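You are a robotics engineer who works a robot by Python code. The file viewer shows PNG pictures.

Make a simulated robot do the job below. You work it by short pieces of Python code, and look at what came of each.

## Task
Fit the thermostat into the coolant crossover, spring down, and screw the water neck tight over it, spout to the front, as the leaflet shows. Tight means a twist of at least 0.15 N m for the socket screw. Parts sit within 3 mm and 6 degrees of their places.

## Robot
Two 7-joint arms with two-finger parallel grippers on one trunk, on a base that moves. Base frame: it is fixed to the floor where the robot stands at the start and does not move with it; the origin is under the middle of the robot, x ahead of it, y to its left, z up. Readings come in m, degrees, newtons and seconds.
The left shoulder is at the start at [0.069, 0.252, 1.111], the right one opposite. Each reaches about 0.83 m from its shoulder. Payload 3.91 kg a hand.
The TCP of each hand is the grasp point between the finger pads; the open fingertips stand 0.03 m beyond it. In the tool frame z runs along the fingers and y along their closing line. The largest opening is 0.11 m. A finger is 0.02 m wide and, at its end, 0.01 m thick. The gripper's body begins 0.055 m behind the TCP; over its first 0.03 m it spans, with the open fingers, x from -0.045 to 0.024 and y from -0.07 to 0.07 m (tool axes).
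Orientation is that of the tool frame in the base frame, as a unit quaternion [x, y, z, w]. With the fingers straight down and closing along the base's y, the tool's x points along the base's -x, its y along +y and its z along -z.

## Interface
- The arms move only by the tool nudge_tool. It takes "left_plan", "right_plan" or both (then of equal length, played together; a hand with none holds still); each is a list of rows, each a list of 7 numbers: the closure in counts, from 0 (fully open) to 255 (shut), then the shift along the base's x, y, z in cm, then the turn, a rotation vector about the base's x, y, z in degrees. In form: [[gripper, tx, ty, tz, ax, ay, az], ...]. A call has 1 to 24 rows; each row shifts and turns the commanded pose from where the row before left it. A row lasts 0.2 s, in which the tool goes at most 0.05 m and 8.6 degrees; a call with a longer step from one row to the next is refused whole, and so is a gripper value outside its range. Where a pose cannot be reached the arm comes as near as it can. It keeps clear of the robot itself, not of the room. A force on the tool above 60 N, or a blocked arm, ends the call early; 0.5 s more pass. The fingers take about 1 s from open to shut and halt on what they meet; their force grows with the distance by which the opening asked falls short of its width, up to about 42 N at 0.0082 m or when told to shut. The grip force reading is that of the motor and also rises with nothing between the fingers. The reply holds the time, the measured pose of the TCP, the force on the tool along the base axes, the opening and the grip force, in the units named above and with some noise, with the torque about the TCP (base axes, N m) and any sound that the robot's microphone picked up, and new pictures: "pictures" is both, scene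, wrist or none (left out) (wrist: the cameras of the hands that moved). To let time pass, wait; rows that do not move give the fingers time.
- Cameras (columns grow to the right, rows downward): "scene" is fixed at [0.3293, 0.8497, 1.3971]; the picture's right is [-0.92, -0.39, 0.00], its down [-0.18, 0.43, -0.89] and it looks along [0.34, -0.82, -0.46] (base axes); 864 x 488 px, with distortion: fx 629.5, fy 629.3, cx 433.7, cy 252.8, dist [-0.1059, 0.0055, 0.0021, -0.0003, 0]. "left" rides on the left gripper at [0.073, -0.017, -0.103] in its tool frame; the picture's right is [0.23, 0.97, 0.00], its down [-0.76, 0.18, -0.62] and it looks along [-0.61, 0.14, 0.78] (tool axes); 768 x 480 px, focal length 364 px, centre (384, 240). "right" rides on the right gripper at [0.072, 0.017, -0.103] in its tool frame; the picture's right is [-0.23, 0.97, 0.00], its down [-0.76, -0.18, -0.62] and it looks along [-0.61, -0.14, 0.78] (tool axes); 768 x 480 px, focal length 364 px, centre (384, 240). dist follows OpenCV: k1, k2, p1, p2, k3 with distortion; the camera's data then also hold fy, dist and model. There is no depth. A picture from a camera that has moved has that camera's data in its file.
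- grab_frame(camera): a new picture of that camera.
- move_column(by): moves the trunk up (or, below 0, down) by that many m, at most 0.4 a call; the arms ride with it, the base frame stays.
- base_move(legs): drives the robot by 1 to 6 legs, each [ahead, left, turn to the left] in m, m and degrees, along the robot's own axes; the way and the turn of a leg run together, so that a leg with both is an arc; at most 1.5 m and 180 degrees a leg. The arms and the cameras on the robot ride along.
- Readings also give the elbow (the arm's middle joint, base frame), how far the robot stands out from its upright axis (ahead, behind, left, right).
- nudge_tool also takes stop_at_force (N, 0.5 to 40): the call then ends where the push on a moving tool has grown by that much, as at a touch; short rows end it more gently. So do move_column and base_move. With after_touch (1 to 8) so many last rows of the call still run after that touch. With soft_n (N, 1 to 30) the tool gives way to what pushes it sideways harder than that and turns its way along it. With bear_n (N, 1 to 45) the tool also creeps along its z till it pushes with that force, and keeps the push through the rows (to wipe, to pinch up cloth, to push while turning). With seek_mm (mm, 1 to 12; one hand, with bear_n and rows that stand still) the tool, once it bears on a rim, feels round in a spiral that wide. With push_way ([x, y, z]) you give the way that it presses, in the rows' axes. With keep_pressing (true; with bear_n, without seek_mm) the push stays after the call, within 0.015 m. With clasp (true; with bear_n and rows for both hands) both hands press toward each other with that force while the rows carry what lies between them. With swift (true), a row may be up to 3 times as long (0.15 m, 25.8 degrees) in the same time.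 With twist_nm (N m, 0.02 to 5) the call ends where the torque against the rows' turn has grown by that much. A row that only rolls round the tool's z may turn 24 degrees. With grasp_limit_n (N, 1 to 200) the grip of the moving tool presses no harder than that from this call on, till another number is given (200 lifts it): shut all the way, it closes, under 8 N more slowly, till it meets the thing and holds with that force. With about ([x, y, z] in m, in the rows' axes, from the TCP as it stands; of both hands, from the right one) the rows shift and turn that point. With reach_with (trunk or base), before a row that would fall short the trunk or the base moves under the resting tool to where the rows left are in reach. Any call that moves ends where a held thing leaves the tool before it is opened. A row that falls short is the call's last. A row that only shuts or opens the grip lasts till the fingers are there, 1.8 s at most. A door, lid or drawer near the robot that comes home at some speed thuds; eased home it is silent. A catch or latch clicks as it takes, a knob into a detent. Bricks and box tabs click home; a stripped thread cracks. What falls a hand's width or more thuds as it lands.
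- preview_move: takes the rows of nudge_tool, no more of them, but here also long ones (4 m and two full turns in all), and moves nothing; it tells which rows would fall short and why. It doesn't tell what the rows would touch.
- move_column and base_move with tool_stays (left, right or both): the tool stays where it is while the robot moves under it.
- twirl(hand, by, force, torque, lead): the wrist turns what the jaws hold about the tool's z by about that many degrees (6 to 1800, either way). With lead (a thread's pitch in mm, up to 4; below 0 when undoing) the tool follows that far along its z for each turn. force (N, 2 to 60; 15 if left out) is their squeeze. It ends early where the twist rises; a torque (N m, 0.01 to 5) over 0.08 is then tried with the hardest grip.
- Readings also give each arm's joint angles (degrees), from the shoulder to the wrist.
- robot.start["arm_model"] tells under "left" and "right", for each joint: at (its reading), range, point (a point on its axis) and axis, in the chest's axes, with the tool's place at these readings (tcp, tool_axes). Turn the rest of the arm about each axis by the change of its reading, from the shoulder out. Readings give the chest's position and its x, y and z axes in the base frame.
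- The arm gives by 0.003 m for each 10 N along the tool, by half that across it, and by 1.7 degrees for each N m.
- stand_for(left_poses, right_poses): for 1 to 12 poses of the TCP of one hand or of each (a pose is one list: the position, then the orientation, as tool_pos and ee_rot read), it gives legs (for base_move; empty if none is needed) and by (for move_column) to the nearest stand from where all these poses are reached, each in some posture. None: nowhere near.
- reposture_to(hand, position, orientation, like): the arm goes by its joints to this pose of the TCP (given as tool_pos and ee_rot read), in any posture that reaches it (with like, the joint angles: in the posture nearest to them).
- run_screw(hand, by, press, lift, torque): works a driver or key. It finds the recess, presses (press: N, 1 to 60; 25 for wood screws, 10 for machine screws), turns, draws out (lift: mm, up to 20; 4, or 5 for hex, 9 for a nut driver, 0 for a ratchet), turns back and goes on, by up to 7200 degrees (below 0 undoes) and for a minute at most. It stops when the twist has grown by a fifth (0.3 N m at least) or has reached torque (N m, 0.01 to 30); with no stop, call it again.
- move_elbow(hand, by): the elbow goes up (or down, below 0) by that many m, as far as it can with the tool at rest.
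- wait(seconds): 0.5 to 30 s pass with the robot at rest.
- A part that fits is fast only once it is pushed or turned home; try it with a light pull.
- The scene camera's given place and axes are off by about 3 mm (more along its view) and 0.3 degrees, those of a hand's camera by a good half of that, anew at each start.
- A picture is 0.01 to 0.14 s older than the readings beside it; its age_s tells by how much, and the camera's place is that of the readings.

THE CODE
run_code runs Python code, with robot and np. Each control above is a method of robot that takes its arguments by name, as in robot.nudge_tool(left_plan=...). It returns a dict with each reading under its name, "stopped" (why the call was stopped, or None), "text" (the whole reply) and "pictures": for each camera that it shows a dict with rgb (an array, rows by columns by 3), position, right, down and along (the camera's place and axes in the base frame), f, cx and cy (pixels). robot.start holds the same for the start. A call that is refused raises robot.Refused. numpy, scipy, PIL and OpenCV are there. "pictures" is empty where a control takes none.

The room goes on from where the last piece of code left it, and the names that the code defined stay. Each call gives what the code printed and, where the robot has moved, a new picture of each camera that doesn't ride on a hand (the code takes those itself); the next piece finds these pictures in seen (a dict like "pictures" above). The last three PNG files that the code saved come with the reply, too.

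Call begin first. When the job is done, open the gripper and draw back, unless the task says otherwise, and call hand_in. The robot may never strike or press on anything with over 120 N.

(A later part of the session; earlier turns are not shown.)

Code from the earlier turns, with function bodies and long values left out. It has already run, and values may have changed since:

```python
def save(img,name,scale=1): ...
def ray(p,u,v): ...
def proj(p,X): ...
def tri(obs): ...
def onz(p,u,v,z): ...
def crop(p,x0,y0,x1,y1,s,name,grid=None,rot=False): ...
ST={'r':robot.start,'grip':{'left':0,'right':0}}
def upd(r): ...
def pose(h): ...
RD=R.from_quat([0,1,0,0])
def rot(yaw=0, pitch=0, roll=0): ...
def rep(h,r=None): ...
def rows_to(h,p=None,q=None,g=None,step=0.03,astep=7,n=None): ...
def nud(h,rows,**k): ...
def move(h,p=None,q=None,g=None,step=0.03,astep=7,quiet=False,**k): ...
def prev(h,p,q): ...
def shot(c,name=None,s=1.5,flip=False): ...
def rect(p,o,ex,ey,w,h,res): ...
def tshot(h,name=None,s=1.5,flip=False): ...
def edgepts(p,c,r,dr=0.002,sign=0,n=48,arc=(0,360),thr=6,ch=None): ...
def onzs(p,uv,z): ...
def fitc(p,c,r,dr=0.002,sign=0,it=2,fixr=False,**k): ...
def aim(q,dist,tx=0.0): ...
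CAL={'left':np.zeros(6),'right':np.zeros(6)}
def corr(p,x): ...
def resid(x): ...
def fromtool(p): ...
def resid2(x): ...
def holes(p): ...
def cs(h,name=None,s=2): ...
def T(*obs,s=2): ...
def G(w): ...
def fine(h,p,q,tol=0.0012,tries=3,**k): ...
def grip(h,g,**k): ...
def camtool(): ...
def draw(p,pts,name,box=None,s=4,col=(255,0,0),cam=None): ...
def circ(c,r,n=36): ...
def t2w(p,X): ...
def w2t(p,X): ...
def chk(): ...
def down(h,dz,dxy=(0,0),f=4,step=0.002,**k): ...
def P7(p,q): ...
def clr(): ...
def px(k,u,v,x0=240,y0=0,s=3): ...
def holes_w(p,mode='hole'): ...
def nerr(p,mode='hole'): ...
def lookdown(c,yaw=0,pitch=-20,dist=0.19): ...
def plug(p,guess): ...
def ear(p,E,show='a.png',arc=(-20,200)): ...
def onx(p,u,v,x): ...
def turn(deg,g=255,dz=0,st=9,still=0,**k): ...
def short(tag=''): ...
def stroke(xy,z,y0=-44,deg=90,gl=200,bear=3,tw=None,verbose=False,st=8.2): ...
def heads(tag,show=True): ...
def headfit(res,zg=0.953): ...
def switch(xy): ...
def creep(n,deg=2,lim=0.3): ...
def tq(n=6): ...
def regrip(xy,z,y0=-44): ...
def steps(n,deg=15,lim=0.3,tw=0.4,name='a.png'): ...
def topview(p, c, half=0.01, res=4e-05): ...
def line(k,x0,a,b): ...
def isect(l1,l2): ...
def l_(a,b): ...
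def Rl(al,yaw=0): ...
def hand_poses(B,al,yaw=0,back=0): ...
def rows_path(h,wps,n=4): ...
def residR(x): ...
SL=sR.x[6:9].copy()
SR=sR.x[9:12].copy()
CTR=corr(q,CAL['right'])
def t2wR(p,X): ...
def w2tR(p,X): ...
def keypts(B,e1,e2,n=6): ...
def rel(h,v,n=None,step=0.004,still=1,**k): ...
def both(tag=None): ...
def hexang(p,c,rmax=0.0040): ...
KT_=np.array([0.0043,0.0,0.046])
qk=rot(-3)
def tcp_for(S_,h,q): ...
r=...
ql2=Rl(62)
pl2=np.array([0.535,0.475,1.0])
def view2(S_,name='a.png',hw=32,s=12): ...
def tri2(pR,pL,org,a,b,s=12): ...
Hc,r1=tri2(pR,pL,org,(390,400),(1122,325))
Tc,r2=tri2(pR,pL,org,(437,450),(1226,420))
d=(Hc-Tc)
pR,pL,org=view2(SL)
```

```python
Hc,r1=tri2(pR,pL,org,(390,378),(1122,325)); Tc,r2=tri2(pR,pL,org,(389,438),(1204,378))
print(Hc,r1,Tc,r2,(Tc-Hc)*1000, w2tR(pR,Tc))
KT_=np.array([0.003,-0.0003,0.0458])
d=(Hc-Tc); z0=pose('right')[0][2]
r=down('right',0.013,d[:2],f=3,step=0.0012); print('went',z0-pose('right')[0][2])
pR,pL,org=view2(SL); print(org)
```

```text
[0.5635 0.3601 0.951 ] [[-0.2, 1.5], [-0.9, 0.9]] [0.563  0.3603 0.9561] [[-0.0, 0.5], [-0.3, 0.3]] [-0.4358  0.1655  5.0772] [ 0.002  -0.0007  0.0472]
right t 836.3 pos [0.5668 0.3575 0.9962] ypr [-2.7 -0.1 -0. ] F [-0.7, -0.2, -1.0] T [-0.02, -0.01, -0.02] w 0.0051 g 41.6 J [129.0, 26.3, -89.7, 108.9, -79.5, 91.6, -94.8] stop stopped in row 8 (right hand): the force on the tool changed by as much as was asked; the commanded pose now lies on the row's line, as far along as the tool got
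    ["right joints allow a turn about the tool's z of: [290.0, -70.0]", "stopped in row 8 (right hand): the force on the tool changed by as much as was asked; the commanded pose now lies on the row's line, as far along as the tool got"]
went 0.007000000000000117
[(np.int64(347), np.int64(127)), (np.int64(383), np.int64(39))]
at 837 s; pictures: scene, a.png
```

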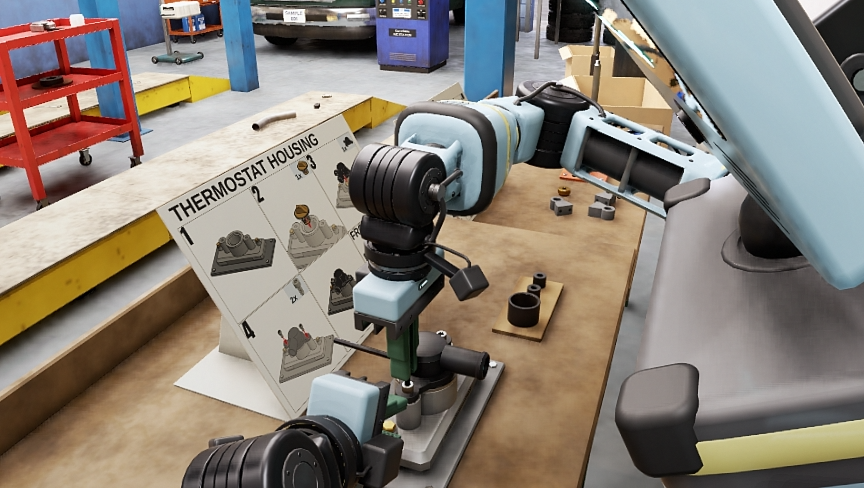

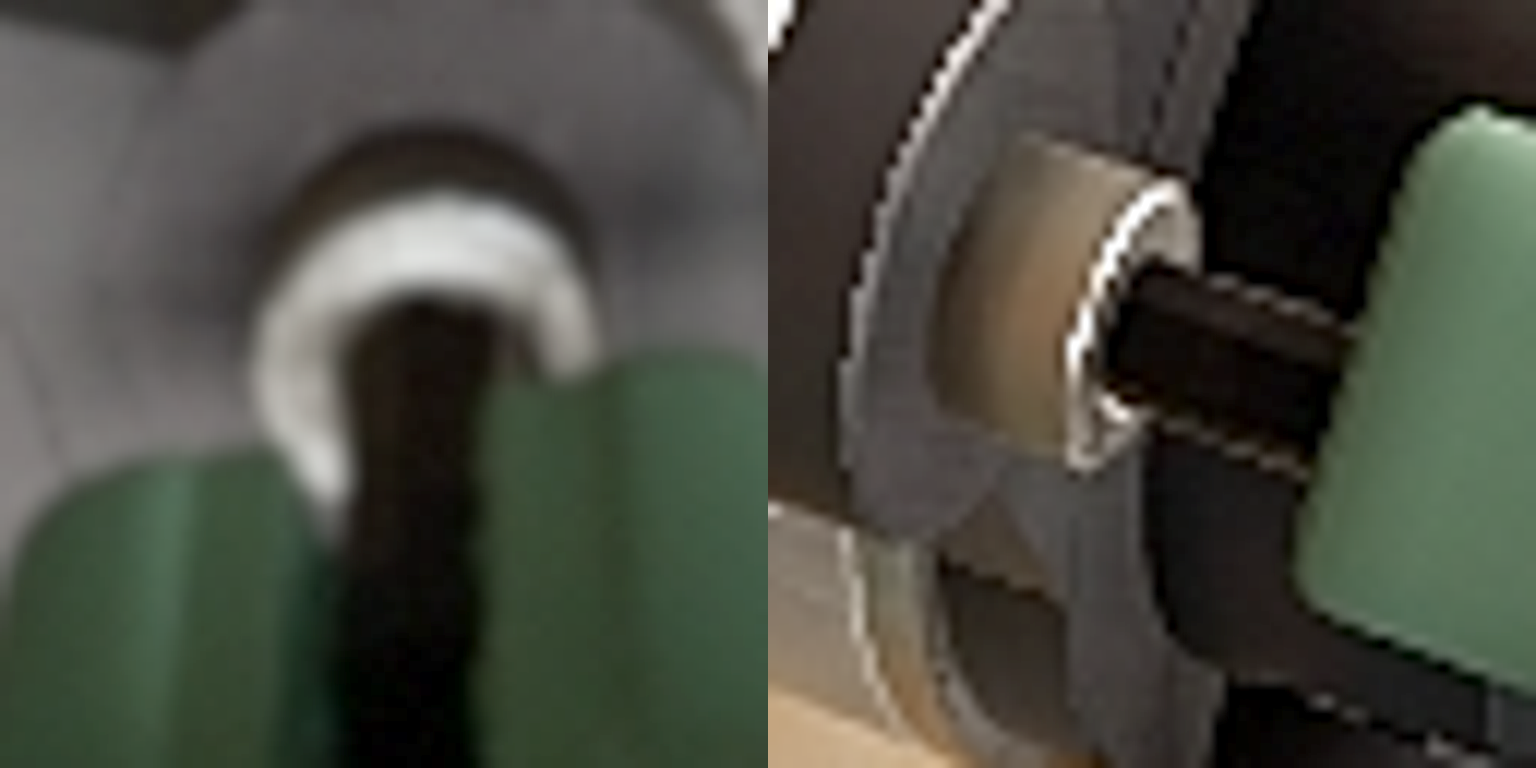

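```python
def rturn(degs,still=3,**k):
    _,q=pose('right')
    rows=[[255,0,0,0,0,0,-d] for d in degs]+[[255,0,0,0,0,0,0]]*still
    r=nud('right',rows,about=q.apply(KT_).tolist(),**k); rep('right'); return r
r=nud('right',[[255,0,0.025,0,0,0,0]]*2+[[255,0,0,0,0,0,0]]*4,bear_n=5); rep('right')
if pose('right')[0][2]>0.9935:
    r=rturn([-1.5]*4+[1.5]*7+[-1.5]*3,bear_n=5)
pR,pL,org=view2(SL); print(org)
```

```text
right t 838.2 pos [0.5683 0.3584 0.9919] ypr [-2.7 -0.2 -0.1] F [-1.6, -1.5, 4.7] T [-0.02, 0.12, -0.02] w 0.0051 g 42.0 J [128.5, 26.2, -90.0, 108.8, -79.9, 91.4, -94.9] stop None
    ["right joints allow a turn about the tool's z of: [290.0, -70.0]"]
[(np.int64(351), np.int64(133)), (np.int64(383), np.int64(38))]
at 839 s; pictures: scene, a.png
```

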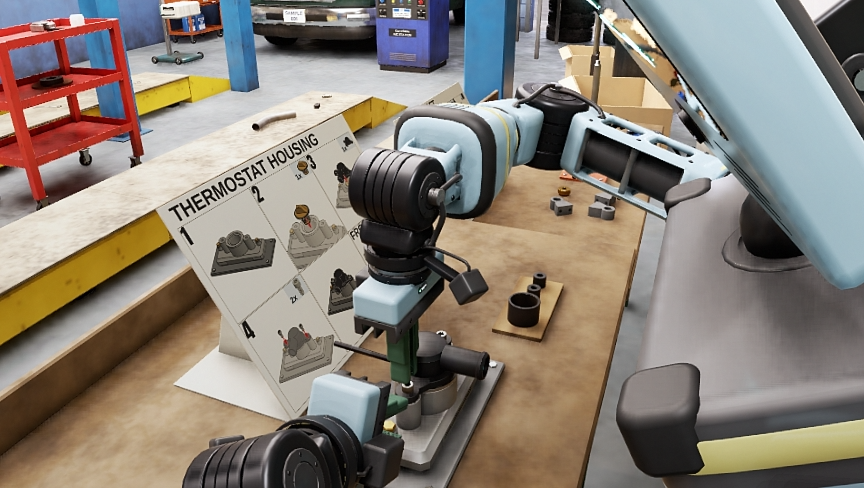

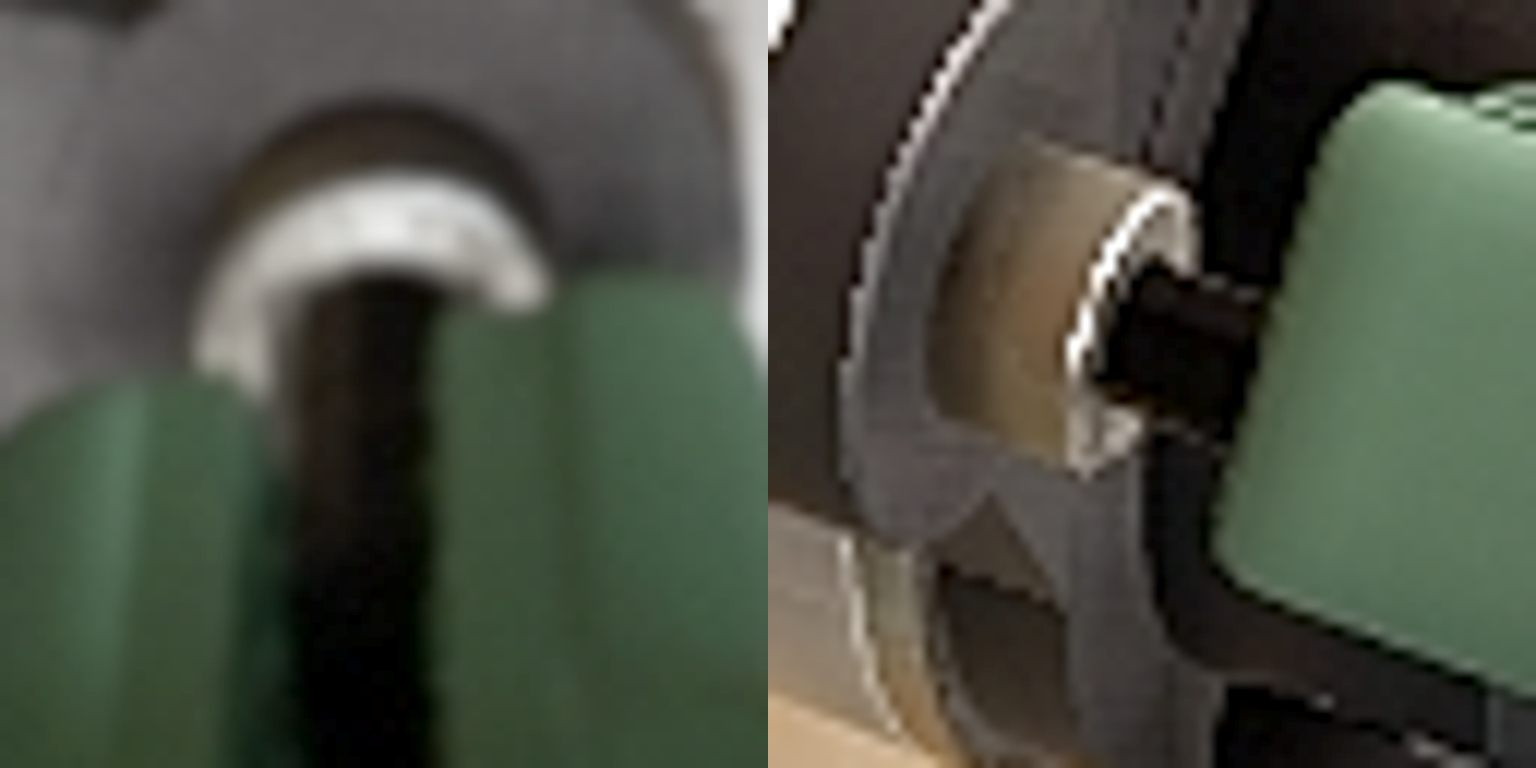

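```python
def tqR(n=3):
    v=[];F=[]
    for i in range(n):
        r=upd(robot.wait(seconds=0.5)); v.append(r['right_torque']);F.append(r['right_contact_force'])
    _,q=pose('right'); Tm=np.mean(v,0); Fm=np.mean(F,0)
    return (Tm-np.cross(q.apply(KT_),Fm))[2],Fm
def tighten(n,deg=5,lim=0.3):
    for i in range(n):
        _,q=pose('right')
        r=nud('right',[[255,0,0,0,0,0,-deg/4]]*4+[[255,0,0,0,0,0,0]]*2,about=q.apply(KT_).tolist(),bear_n=5)
        Tz=r['right_torque'][2]; t,F=tqR(); p,q=pose('right'); e=(q*RD.inv()).as_euler('ZYX',degrees=True)
        ex=[l for l in r['text'].split('\n') if not any(l.startswith(k) for k in('left_','right_','time_s','trunk','robot x','stands','chest','at ','right joints'))]
        print('yaw',round(e[0],1),'p',p,'Tz',Tz,'held',round(t,3),'F',F,'w',ST['r']['right_width'],ex or '')
        if r['stopped'] or max(t,0)>lim or Tz>lim+0.08 or ST['r']['right_width']>0.0072: break
print(tqR())
tighten(5,4,0.3)
pR,pL,org=view2(SL)
```

```text
(np.float64(-0.010519757544200155), array([-2.4333, -2.4333,  4.2333]))
yaw -6.8 p [0.5683 0.3583 0.9919] Tz 0.03 held 0.043 F [-1.9    -2.2333  4.9   ] w 0.0051 
yaw -10.4 p [0.5681 0.358  0.9919] Tz 0.16 held 0.133 F [-1.4333 -4.4     5.2333] w 0.0051 
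yaw -14.1 p [0.5681 0.3579 0.9919] Tz 0.45 held 0.357 F [-2.3    -0.7333  4.4   ] w 0.0051
at 849 s; pictures: scene, a.png
```

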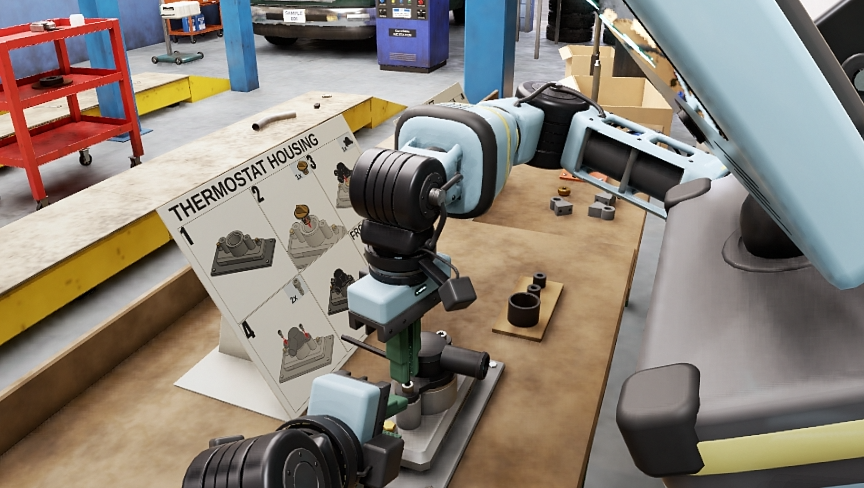

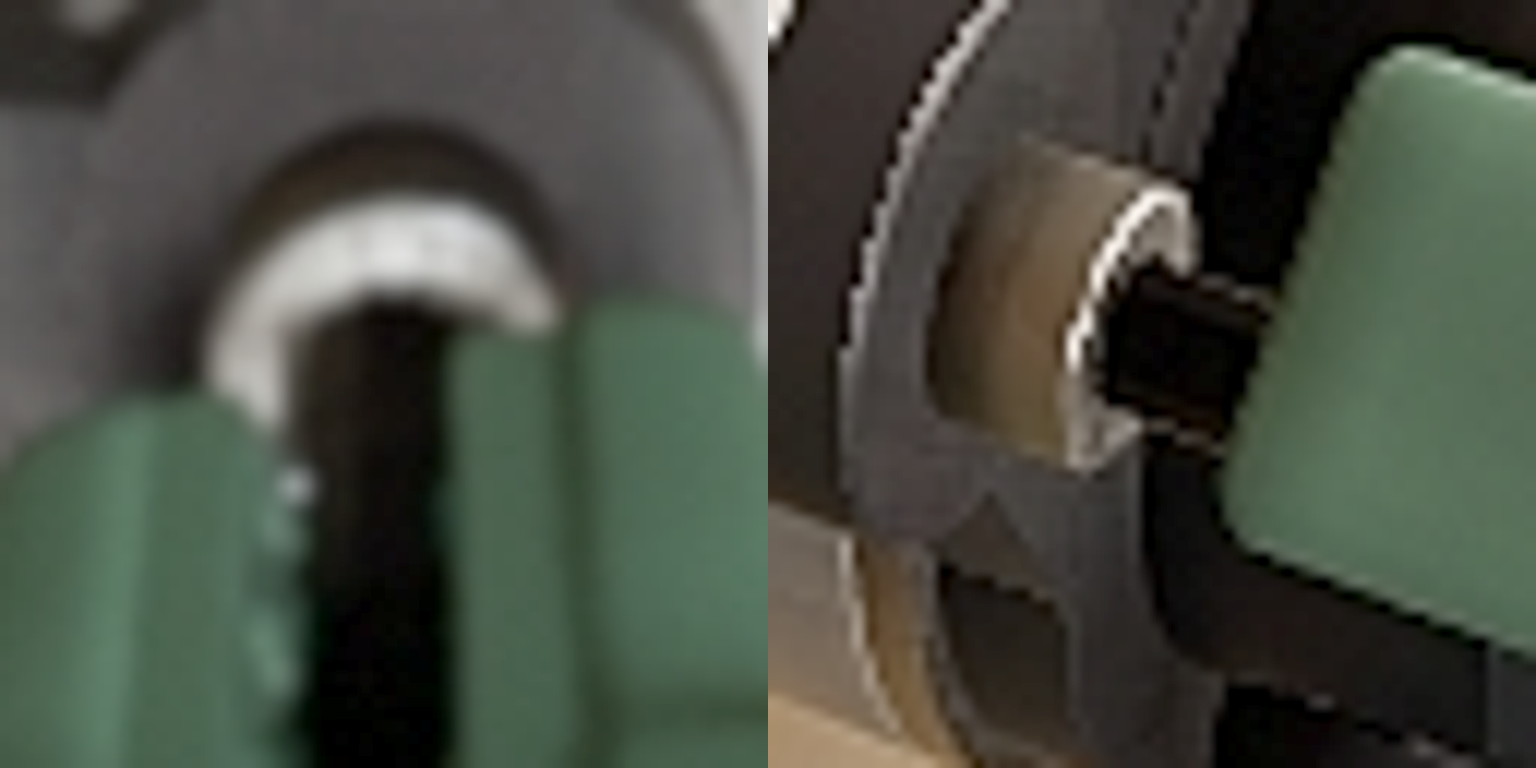

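```python
def unload_and_lift():
    for i in range(4):
        t,F=tqR(2); print('twist',round(t,3),F)
        if t<0.06: break
        rturn([-1.0]*2 if t>0.15 else [-1.0],still=1)
    r=nud('right',[[255,0,0,0.12,0,0,0]]*9+[[255,0,0,0,0,0,0]],stop_at_force=12); rep('right')
    return r
r=unload_and_lift()
pR,pL,org=view2(SL)
```

```text
twist 0.35 [-1.7  -1.7   4.45]
right t 851.3 pos [0.5681 0.3579 0.9919] ypr [-12.7  -0.1  -0.4] F [-0.5, -4.1, 6.5] T [-0.14, 0.07, 0.14] w 0.0052 g 41.7 J [128.7, 26.2, -90.2, 108.9, -79.8, 91.4, -85.0] stop None
    ["right joints allow a turn about the tool's z of: [280.0, -80.0]"]
twist 0.127 [-1.8  -3.85  7.3 ]
right t 852.8 pos [0.5682 0.3579 0.9919] ypr [-11.9  -0.4  -0.4] F [-2.6, -4.2, 6.6] T [-0.19, 0.02, 0.11] w 0.0052 g 41.6 J [128.6, 26.2, -90.1, 108.8, -79.7, 91.5, -85.8] stop None
    ["right joints allow a turn about the tool's z of: [280.0, -80.0]"]
twist 0.101 [-1.8  -4.15  6.9 ]
right t 854.3 pos [0.5679 0.358  0.9919] ypr [-10.7   0.   -0.1] F [-1.5, -3.6, 7.2] T [-0.13, 0.12, -0.02] w 0.0051 g 41.8 J [128.6, 26.2, -90.0, 109.1, -80.1, 91.5, -86.6] stop None
    ["right joints allow a turn about the tool's z of: [280.0, -80.0]"]
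twist 0.055 [-1.   -3.35  7.05]
right t 857.7 pos [0.5682 0.3595 0.9991] ypr [-10.8  -0.2  -0. ] F [0.3, -0.9, 0.1] T [0.01, -0.04, 0.0] w 0.0051 g 41.9 J [129.0, 26.3, -89.3, 108.7, -79.2, 91.9, -86.9] stop None
    ["right joints allow a turn about the tool's z of: [280.0, -80.0]"]
at 858 s; pictures: scene, a.png
```

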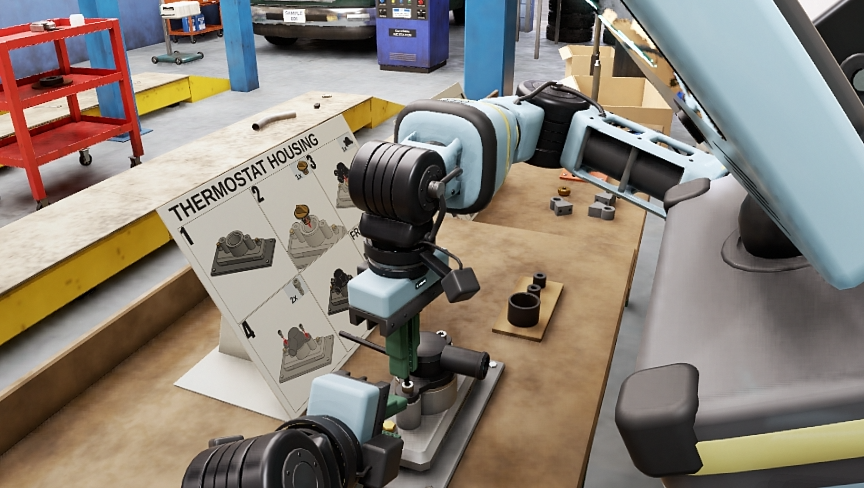

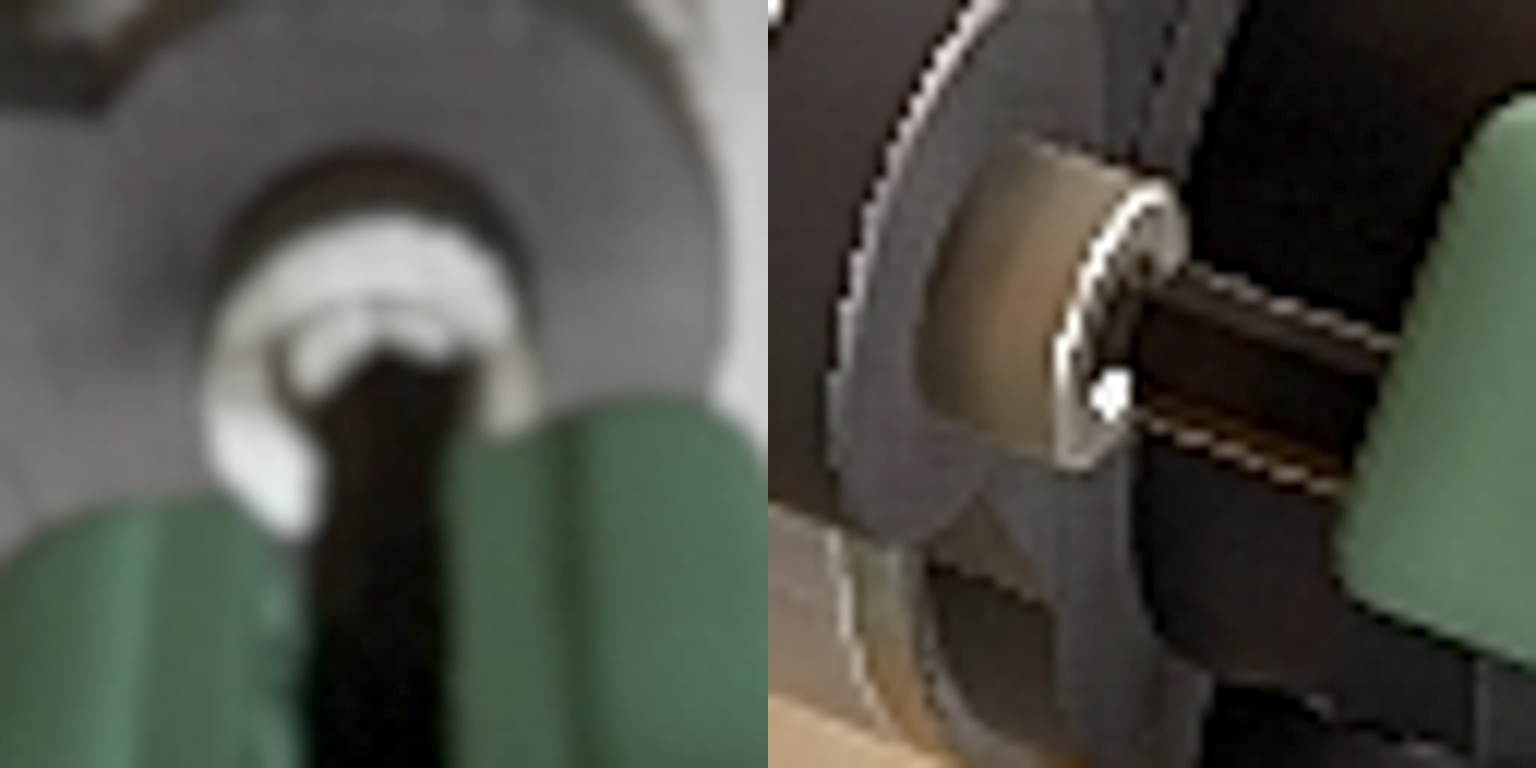

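```python
def headR(S_,yaw,name='a.png'):
    p=cs('right'); a0=yaw+180
    f=fitc(p,S_,0.0065,0.0025,-1,fixr=True,arc=(a0-100,a0+100)); f=fitc(p,f[0],0.0065,0.001,-1,fixr=True,arc=(a0-100,a0+100))
    tip=t2wR(p,KT_); print('head',f[0],len(f[2]),'tip',tip,'d mm',(f[0]-tip)*1000)
    if name: draw(p,np.r_[circ(f[0],0.0065,16),t2wR(p,circ(KT_,0.0034,6))],name,(345,110,425,190),10)
    return f[0]-tip
headR(SL,-10.8,'b.png')
p0,_=pose('right'); move('right',p0+[0,0,0.045],None,step=0.008,quiet=True)
qk=rot(-29.5)
move('right',tcp_for(SR,0.047,qk),qk,step=0.015,astep=5,quiet=True)
move('right',tcp_for(SR+[0.001,-0.001,0],0.025,qk),qk,step=0.006,quiet=True)
fine('right',tcp_for(SR+[0.001,-0.001,0],0.014,qk),qk)
d=headR(SR,-29.5)
```

```text
head [0.5627 0.3597 0.9513] 40 tip [0.5631 0.3601 0.9537] d mm [-0.4055 -0.3863 -2.3742]
right t 865.0 pos [0.5696 0.2538 1.0119] ypr [-29.5  -0.2  -0.3] F [-1.4, 0.3, -0.1] T [-0.02, 0.03, 0.03] w 0.0051 g 42.1 J [130.6, 43.4, -89.2, 115.3, -77.9, 94.6, -78.6] stop None
    ["right joints allow a turn about the tool's z of: [260.0, -90.0]"]
head [0.5628 0.2576 0.9513] 48 tip [0.5631 0.2576 0.9651] d mm [ -0.3263  -0.0002 -13.7832]
at 866 s; pictures: scene, b.png, a.png
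```

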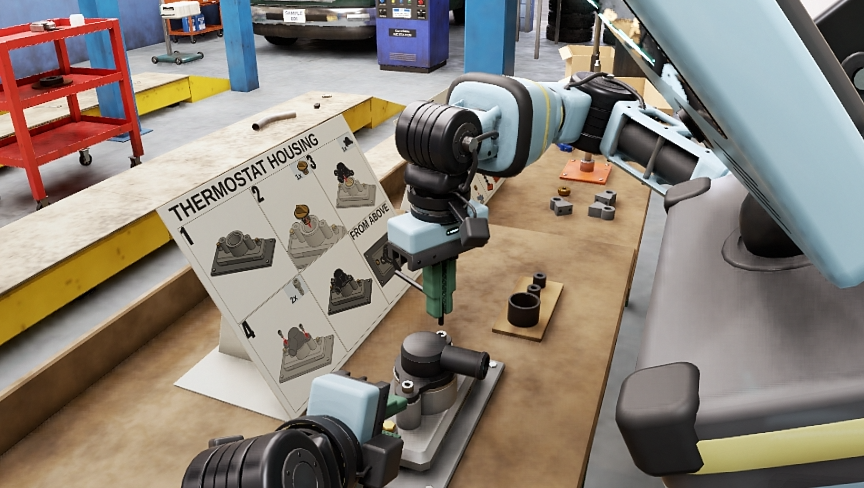

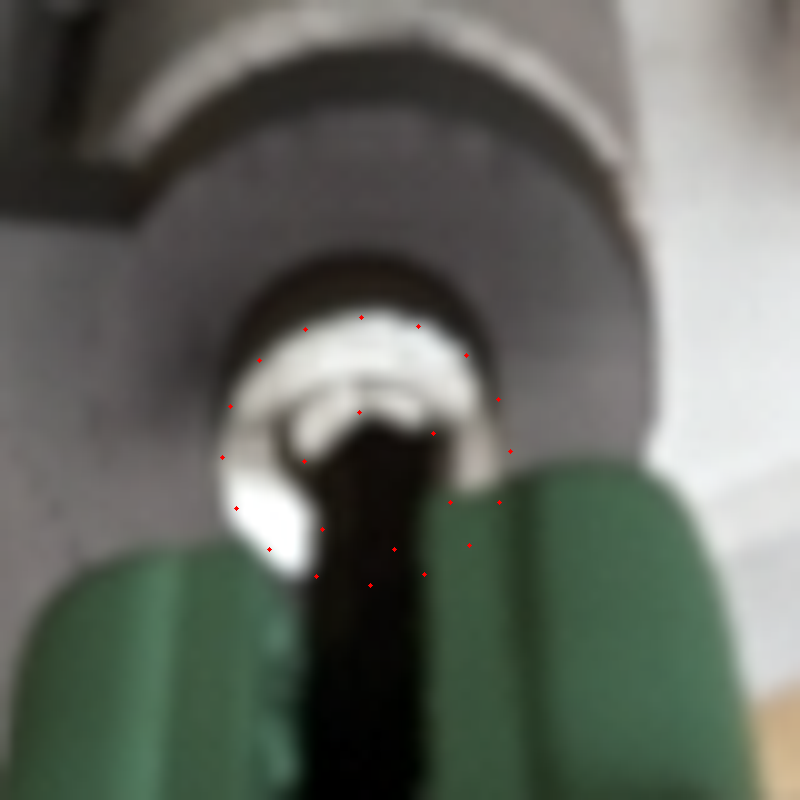

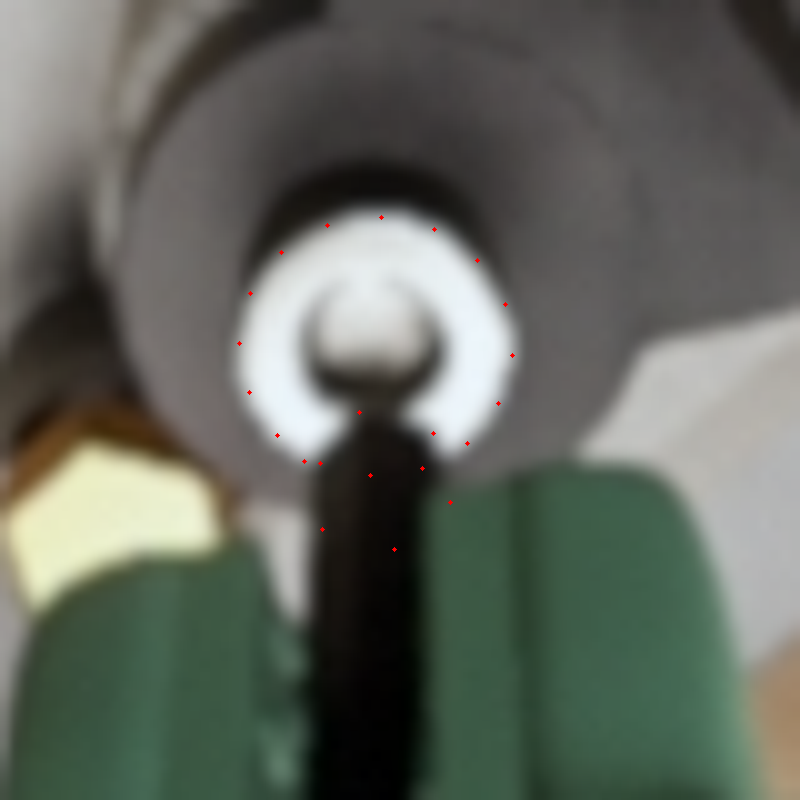

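```python
down('right',0.009,d[:2],f=3,step=0.0015); d=headR(SR,-29.5,None)
down('right',0.002,d[:2],f=3,step=0.001); d=headR(SR,-29.5,None)
down('right',0.012,d[:2]*0.7,f=3,step=0.0012); d=headR(SR,-29.5)
```

```text
right t 867.0 pos [0.5683 0.2535 1.0027] ypr [-29.4  -0.2  -0.3] F [0.8, 0.1, -0.4] T [0.02, 0.0, -0.01] w 0.0051 g 41.4 J [129.7, 43.5, -89.6, 115.7, -78.9, 93.9, -78.4] stop None
    ["right joints allow a turn about the tool's z of: [250.0, -90.0]"]
head [0.5641 0.2568 0.9513] 48 tip [0.5642 0.2573 0.9573] d mm [-0.0458 -0.4924 -6.0266]
right t 868.3 pos [0.5686 0.2523 1.0014] ypr [-29.4  -0.2  -0.3] F [-0.7, -0.6, -0.4] T [-0.02, 0.02, 0.0] w 0.0051 g 42.1 J [129.4, 43.6, -89.7, 115.7, -79.2, 93.7, -78.6] stop None
    ["right joints allow a turn about the tool's z of: [250.0, -90.0]"]
head [0.5642 0.2555 0.9513] 48 tip [0.5644 0.2553 0.9558] d mm [-0.1768  0.2156 -4.5346]
right t 870.7 pos [0.5684 0.2537 0.9967] ypr [-29.4  -0.2  -0.3] F [0.2, 0.9, 1.1] T [-0.01, 0.0, 0.01] w 0.0051 g 42.3 J [129.0, 43.7, -89.8, 116.1, -79.7, 93.4, -78.3] stop stopped in row 7 (right hand): the force on the tool changed by as much as was asked; the commanded pose now lies on the row's line, as far along as the tool got
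    ["right joints allow a turn about the tool's z of: [250.0, -90.0]", "stopped in row 7 (right hand): the force on the tool changed by as much as was asked; the commanded pose now lies on the row's line, as far along as the tool got"]
head [0.5644 0.2558 0.9513] 43 tip [0.5638 0.2559 0.9514] d mm [ 0.5814 -0.1404 -0.1512]
at 871 s; pictures: scene, a.png
```

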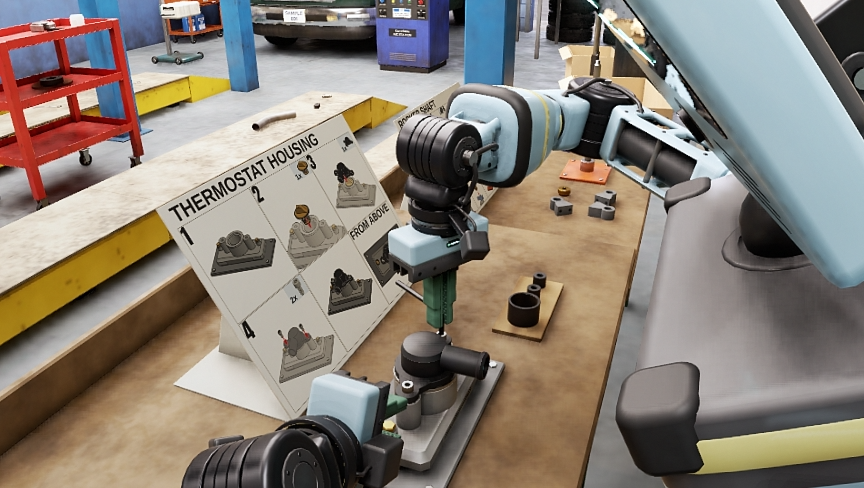

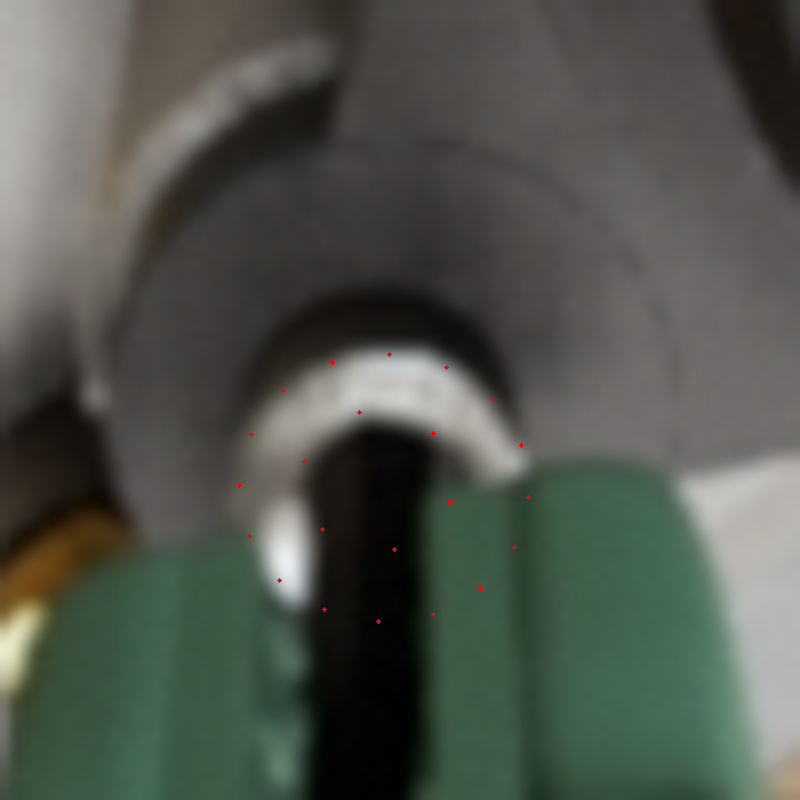

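```python
r=nud('right',[[255,0.02,0.0,0,0,0,0]]*2+[[255,0,0,0,0,0,0]]*4,bear_n=5); rep('right')
if pose('right')[0][2]>0.9940:
    r=rturn([-1.5]*4+[1.5]*7+[-1.5]*3,bear_n=5)
d=headR(SR,-29.5)
```

```text
right t 872.6 pos [0.5683 0.2538 0.9966] ypr [-29.4  -0.2  -0.3] F [0.1, -0.6, 4.3] T [0.02, 0.02, 0.01] w 0.0051 g 42.3 J [128.9, 43.7, -89.8, 116.1, -79.7, 93.5, -78.3] stop None
    ["right joints allow a turn about the tool's z of: [250.0, -90.0]"]
right t 876.2 pos [0.5684 0.254  0.9966] ypr [-29.7  -0.1   0.1] F [-0.4, 0.4, 7.1] T [0.08, 0.05, -0.01] w 0.0051 g 41.8 J [128.3, 43.7, -89.0, 116.1, -80.1, 93.8, -77.9] stop None
    ["right joints allow a turn about the tool's z of: [250.0, -90.0]"]
head [0.5643 0.2556 0.9513] 46 tip [0.5639 0.2562 0.9514] d mm [ 0.432  -0.5285 -0.1474]
at 877 s; pictures: scene, a.png
```

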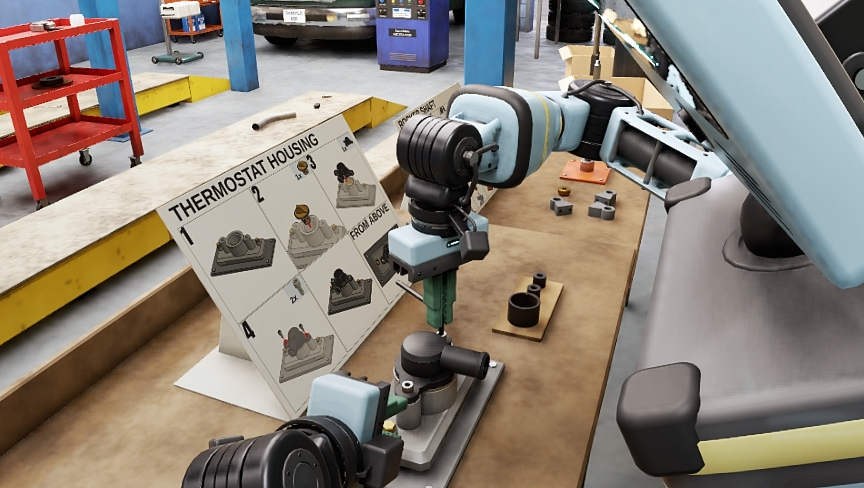

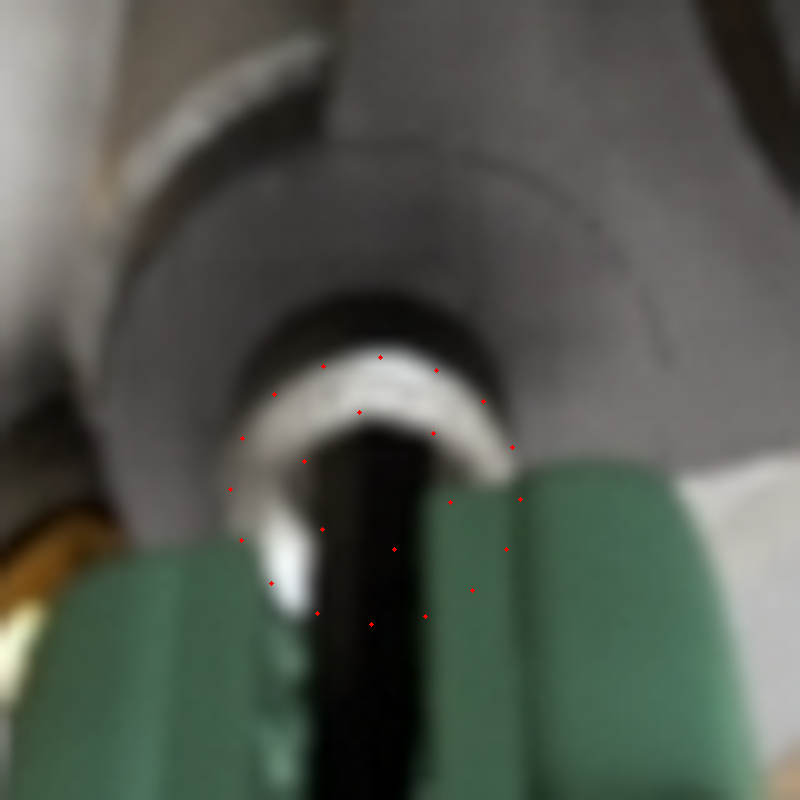

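```python
nud('right',[[255,0,0,0.15,0,0,0]]*2); d=headR(SR,-29.5,None)
down('right',0.008,d[:2]*0.8,f=3,step=0.001); d=headR(SR,-29.5,None)
r=nud('right',[[255,0,0,0,0,0,0]]*5,bear_n=5); rep('right')
for dg in(4,4,4,-12,-4,-4,-4,-4):
    if pose('right')[0][2]<0.9942: break
    r=rturn([dg/4]*4,still=2,bear_n=5,twist_nm=0.2)
d=headR(SR,-29.5)
```

```text
head [0.5639 0.2563 0.9513] 45 tip [0.5634 0.2555 0.9523] d mm [ 0.5191  0.7654 -0.998 ]
right t 879.4 pos [0.5673 0.2544 0.9976] ypr [-29.8  -0.1  -0.3] F [-0.5, -0.3, -0.6] T [0.02, -0.04, -0.05] w 0.0051 g 42.3 J [128.2, 43.6, -88.9, 116.2, -80.1, 94.0, -77.8] stop stopped in row 3 (right hand): the force on the tool changed by as much as was asked; the commanded pose now lies on the row's line, as far along as the tool got
    ["right joints allow a turn about the tool's z of: [250.0, -90.0]", "stopped in row 3 (right hand): the force on the tool changed by as much as was asked; the commanded pose now lies on the row's line, as far along as the tool got"]
head [0.5645 0.2571 0.9513] 48 tip [0.5651 0.2576 0.9512] d mm [-0.6365 -0.563   0.1018]
right t 881.0 pos [0.5695 0.255  0.9976] ypr [-29.8  -0.1  -0.3] F [-0.3, -1.1, 5.0] T [0.03, 0.05, 0.02] w 0.0051 g 42.3 J [128.1, 43.5, -88.8, 115.9, -80.2, 94.1, -77.9] stop None
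    ["right joints allow a turn about the tool's z of: [250.0, -90.0]"]
right t 882.4 pos [0.5692 0.2551 0.9976] ypr [-33.5   0.   -0.1] F [0.2, -0.8, 3.6] T [-0.02, 0.04, -0.03] w 0.0051 g 41.7 J [128.2, 43.6, -88.8, 116.1, -80.2, 94.0, -74.1] stop None
    ["right joints allow a turn about the tool's z of: [250.0, -100.0]"]
right t 883.8 pos [0.5692 0.255  0.9975] ypr [-37.6  -0.3  -0.1] F [-1.3, -0.2, 4.6] T [0.05, 0.07, 0.01] w 0.0051 g 42.1 J [128.1, 43.6, -88.9, 115.9, -80.0, 93.9, -70.4] stop None
    ["right joints allow a turn about the tool's z of: [240.0, -100.0]"]
right t 885.3 pos [0.5693 0.2552 0.9975] ypr [-41.2  -0.2  -0.6] F [-0.6, 0.0, 8.0] T [-0.03, 0.03, 0.02] w 0.0051 g 42.0 J [128.2, 43.3, -89.0, 115.7, -79.9, 94.2, -66.4] stop None
    ["right joints allow a turn about the tool's z of: [240.0, -100.0]"]
right t 886.7 pos [0.5684 0.2558 0.9968] ypr [-29.8  -0.    0. ] F [0.3, -0.1, 4.4] T [0.02, 0.0, -0.02] w 0.0051 g 41.7 J [127.4, 43.5, -87.9, 116.1, -80.6, 94.5, -77.6] stop None
    ["right joints allow a turn about the tool's z of: [250.0, -90.0]"]
right t 888.1 pos [0.5689 0.2561 0.9968] ypr [-25.8  -0.1  -0.1] F [0.1, -0.1, 5.6] T [0.0, -0.02, -0.01] w 0.0051 g 42.2 J [127.1, 43.3, -87.6, 115.9, -80.7, 94.8, -81.6] stop None
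    ["right joints allow a turn about the tool's z of: [270.0, -90.0]"]
right t 889.5 pos [0.5689 0.2562 0.9968] ypr [-21.9  -0.   -0.4] F [-0.2, -1.1, 5.1] T [0.0, 0.03, 0.01] w 0.0051 g 41.9 J [126.9, 43.2, -87.4, 115.9, -80.8, 95.1, -85.5] stop None
    ["right joints allow a turn about the tool's z of: [260.0, -80.0]"]
right t 890.9 pos [0.5682 0.2559 0.9976] ypr [-17.7  -0.1  -0. ] F [-0.8, 0.6, 4.8] T [0.06, 0.06, 0.01] w 0.0051 g 42.1 J [126.6, 43.3, -87.0, 115.9, -80.9, 95.2, -89.6] stop None
    ["right joints allow a turn about the tool's z of: [260.0, -80.0]"]
right t 892.3 pos [0.5681 0.2564 0.9976] ypr [-13.4   0.   -0.3] F [-0.7, 1.1, 3.6] T [0.02, 0.05, -0.04] w 0.0051 g 42.4 J [126.4, 43.0, -86.7, 115.8, -81.0, 95.7, -93.7] stop None
    ["right joints allow a turn about the tool's z of: [270.0, -80.0]"]
head [0.5647 0.255  0.9513] 47 tip [0.5652 0.2564 0.9516] d mm [-0.4775 -1.4061 -0.3113]
at 893 s; pictures: scene, a.png
```

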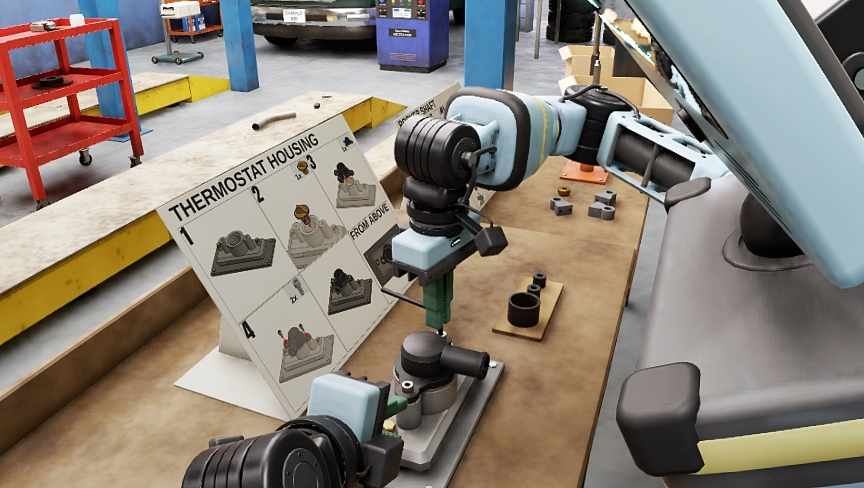

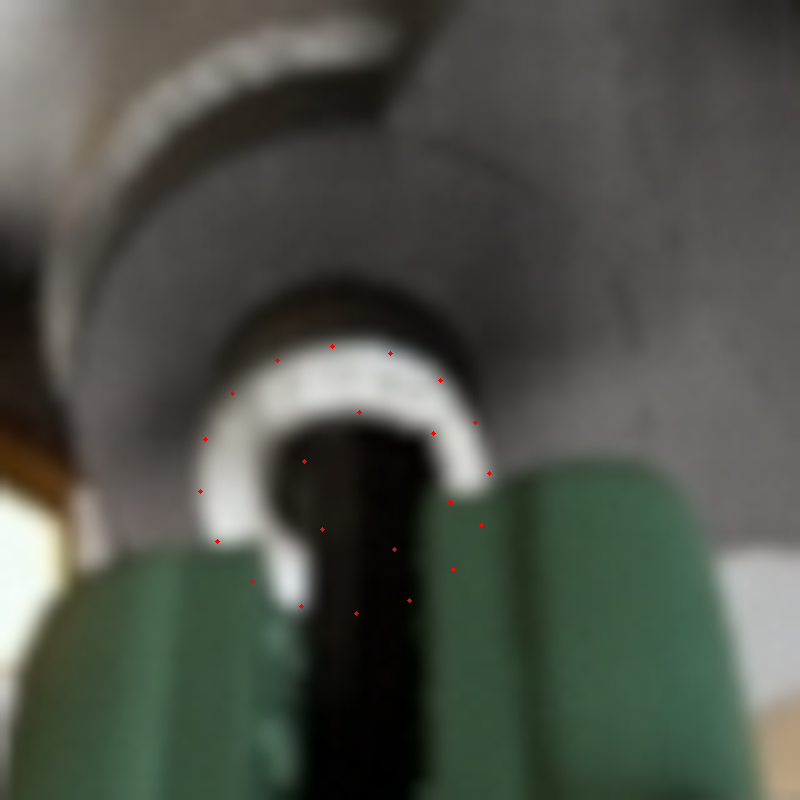

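```python
print('key axis from the seated picture',onz(CTR,351+372/12-0.46,133+340/12-0.46,0.041))
nud('right',[[255,0,0,0.15,0,0,0]]*2)
rturn([4]*4,still=1)
def dtool(ztool,name=None):
    p=shot('right'); pt=dict(CTR); pt['rgb']=p['rgb']
    f=fitc(pt,[KT_[0],KT_[1],ztool],0.0065,0.0025,-1,fixr=True,arc=(-100,100)); f=fitc(pt,f[0],0.0065,0.001,-1,fixr=True,arc=(-100,100))
    d=f[0]-KT_; d[2]=0; print('  d tool mm',d[:2]*1000,len(f[2]))
    if name: draw(pt,np.r_[circ(f[0],0.0065,16),circ(KT_,0.0034,6)],name,(345,110,425,190),10)
    return pose('right')[1].apply(d)
d=headR(SR,-29.5,None)
down('right',0.008,d[:2]*0.8,f=2.5,step=0.001)
d=dtool(KT_[2])
r=nud('right',[[255,0,0,0,0,0,0]]*5,bear_n=6,seek_mm=2); rep('right')
d=dtool(KT_[2],'a.png')
```

```text
key axis from the seated picture [ 0.0039 -0.0004  0.041 ]
right t 894.6 pos [0.5684 0.255  0.9981] ypr [-29.3  -0.1  -0.6] F [0.1, 0.1, -1.3] T [0.01, 0.02, -0.02] w 0.0051 g 41.8 J [126.6, 43.2, -86.7, 115.7, -80.6, 95.8, -78.1] stop None
    ["right joints allow a turn about the tool's z of: [250.0, -90.0]"]
head [0.5633 0.2571 0.9513] 45 tip [0.5641 0.2573 0.9517] d mm [-0.8712 -0.1818 -0.4512]
right t 896.4 pos [0.5691 0.2543 0.9968] ypr [-29.3  -0.1  -0.6] F [-0.3, 0.3, 0.4] T [0.0, 0.01, 0.02] w 0.0051 g 41.6 J [126.4, 43.2, -86.8, 115.7, -80.8, 95.7, -78.1] stop stopped in row 4 (right hand): the force on the tool changed by as much as was asked; the commanded pose now lies on the row's line, as far along as the tool got
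    ["right joints allow a turn about the tool's z of: [250.0, -90.0]", "stopped in row 4 (right hand): the force on the tool changed by as much as was asked; the commanded pose now lies on the row's line, as far along as the tool got"]
  d tool mm [ 0.4978 -0.9764] 41
right t 913.4 pos [0.568  0.2541 0.9918] ypr [-29.3  -0.1  -0.5] F [1.5, -0.6, 6.7] T [0.03, -0.03, 0.03] w 0.0051 g 42.1 J [124.0, 43.5, -84.7, 116.1, -82.2, 96.7, -77.9] stop None
    ["right joints allow a turn about the tool's z of: [250.0, -90.0]", 'the right tool went since the first touch: [-0.0002, -0.0013, -0.0048]']
  d tool mm [-1.66   -0.1248] 35
at 913 s; pictures: scene, a.png
```

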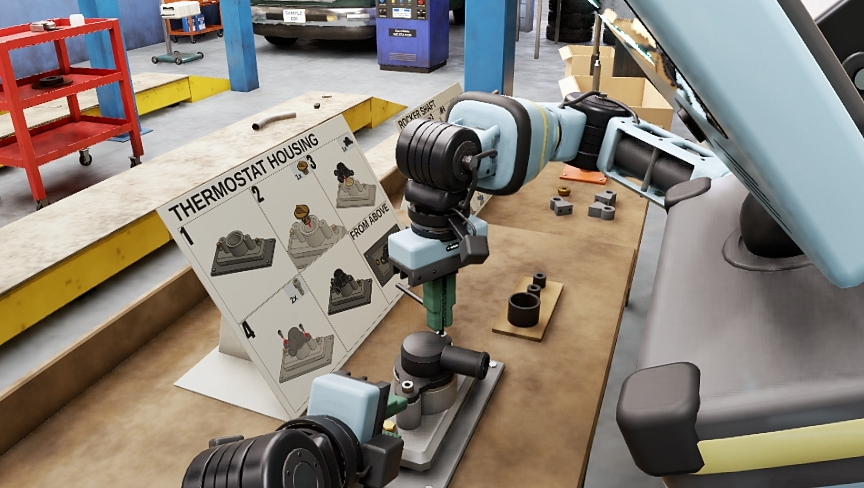

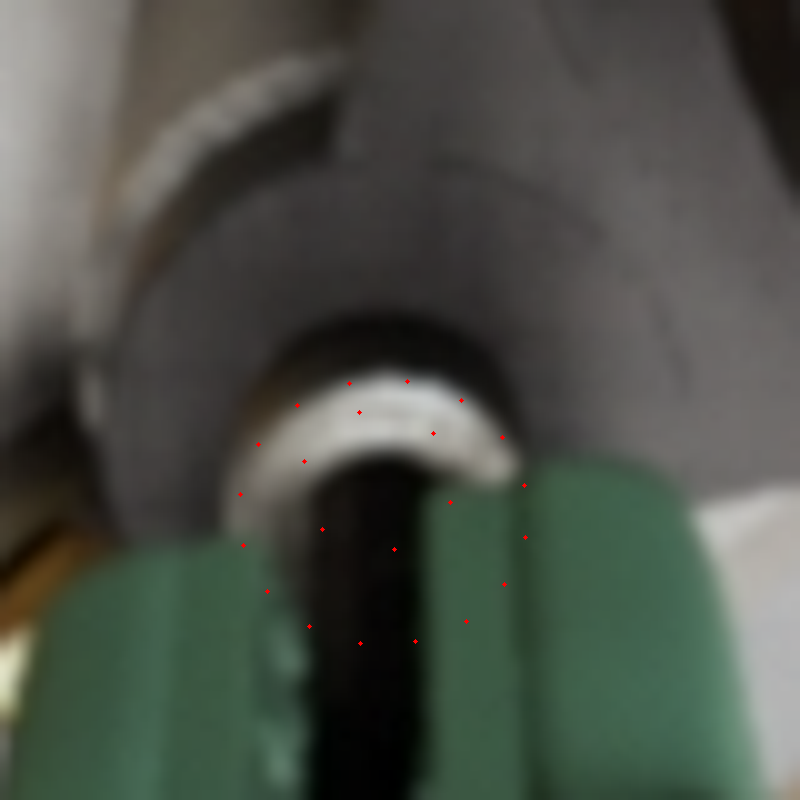

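```python
print(tqR())
tighten(8,3.5,0.3)
d=dtool(0.041,'a.png')
```

```text
(np.float64(0.014276495572506357), array([ 1.6   , -0.1667,  6.1667]))
yaw -32.8 p [0.5679 0.2539 0.9918] Tz 0.06 held 0.003 F [ 1.4    -0.5667  6.6667] w 0.0051 
yaw -36.3 p [0.5679 0.2537 0.9918] Tz 0.04 held 0.056 F [ 1.4667 -0.9     6.1333] w 0.0051 
yaw -39.6 p [0.5672 0.2532 0.9928] Tz 0.3 held 0.208 F [ 2.6333 -0.6667  3.9333] w 0.0052 
yaw -42.9 p [0.5669 0.253  0.9928] Tz 0.31 held 0.225 F [ 2.     -0.6     4.2333] w 0.0052 
yaw -46.8 p [0.567  0.253  0.9928] Tz 0.3 held 0.301 F [ 1.7333 -0.7     6.6   ] w 0.0052 
  d tool mm [0.513  0.4585] 40
at 930 s; pictures: scene, a.png
```

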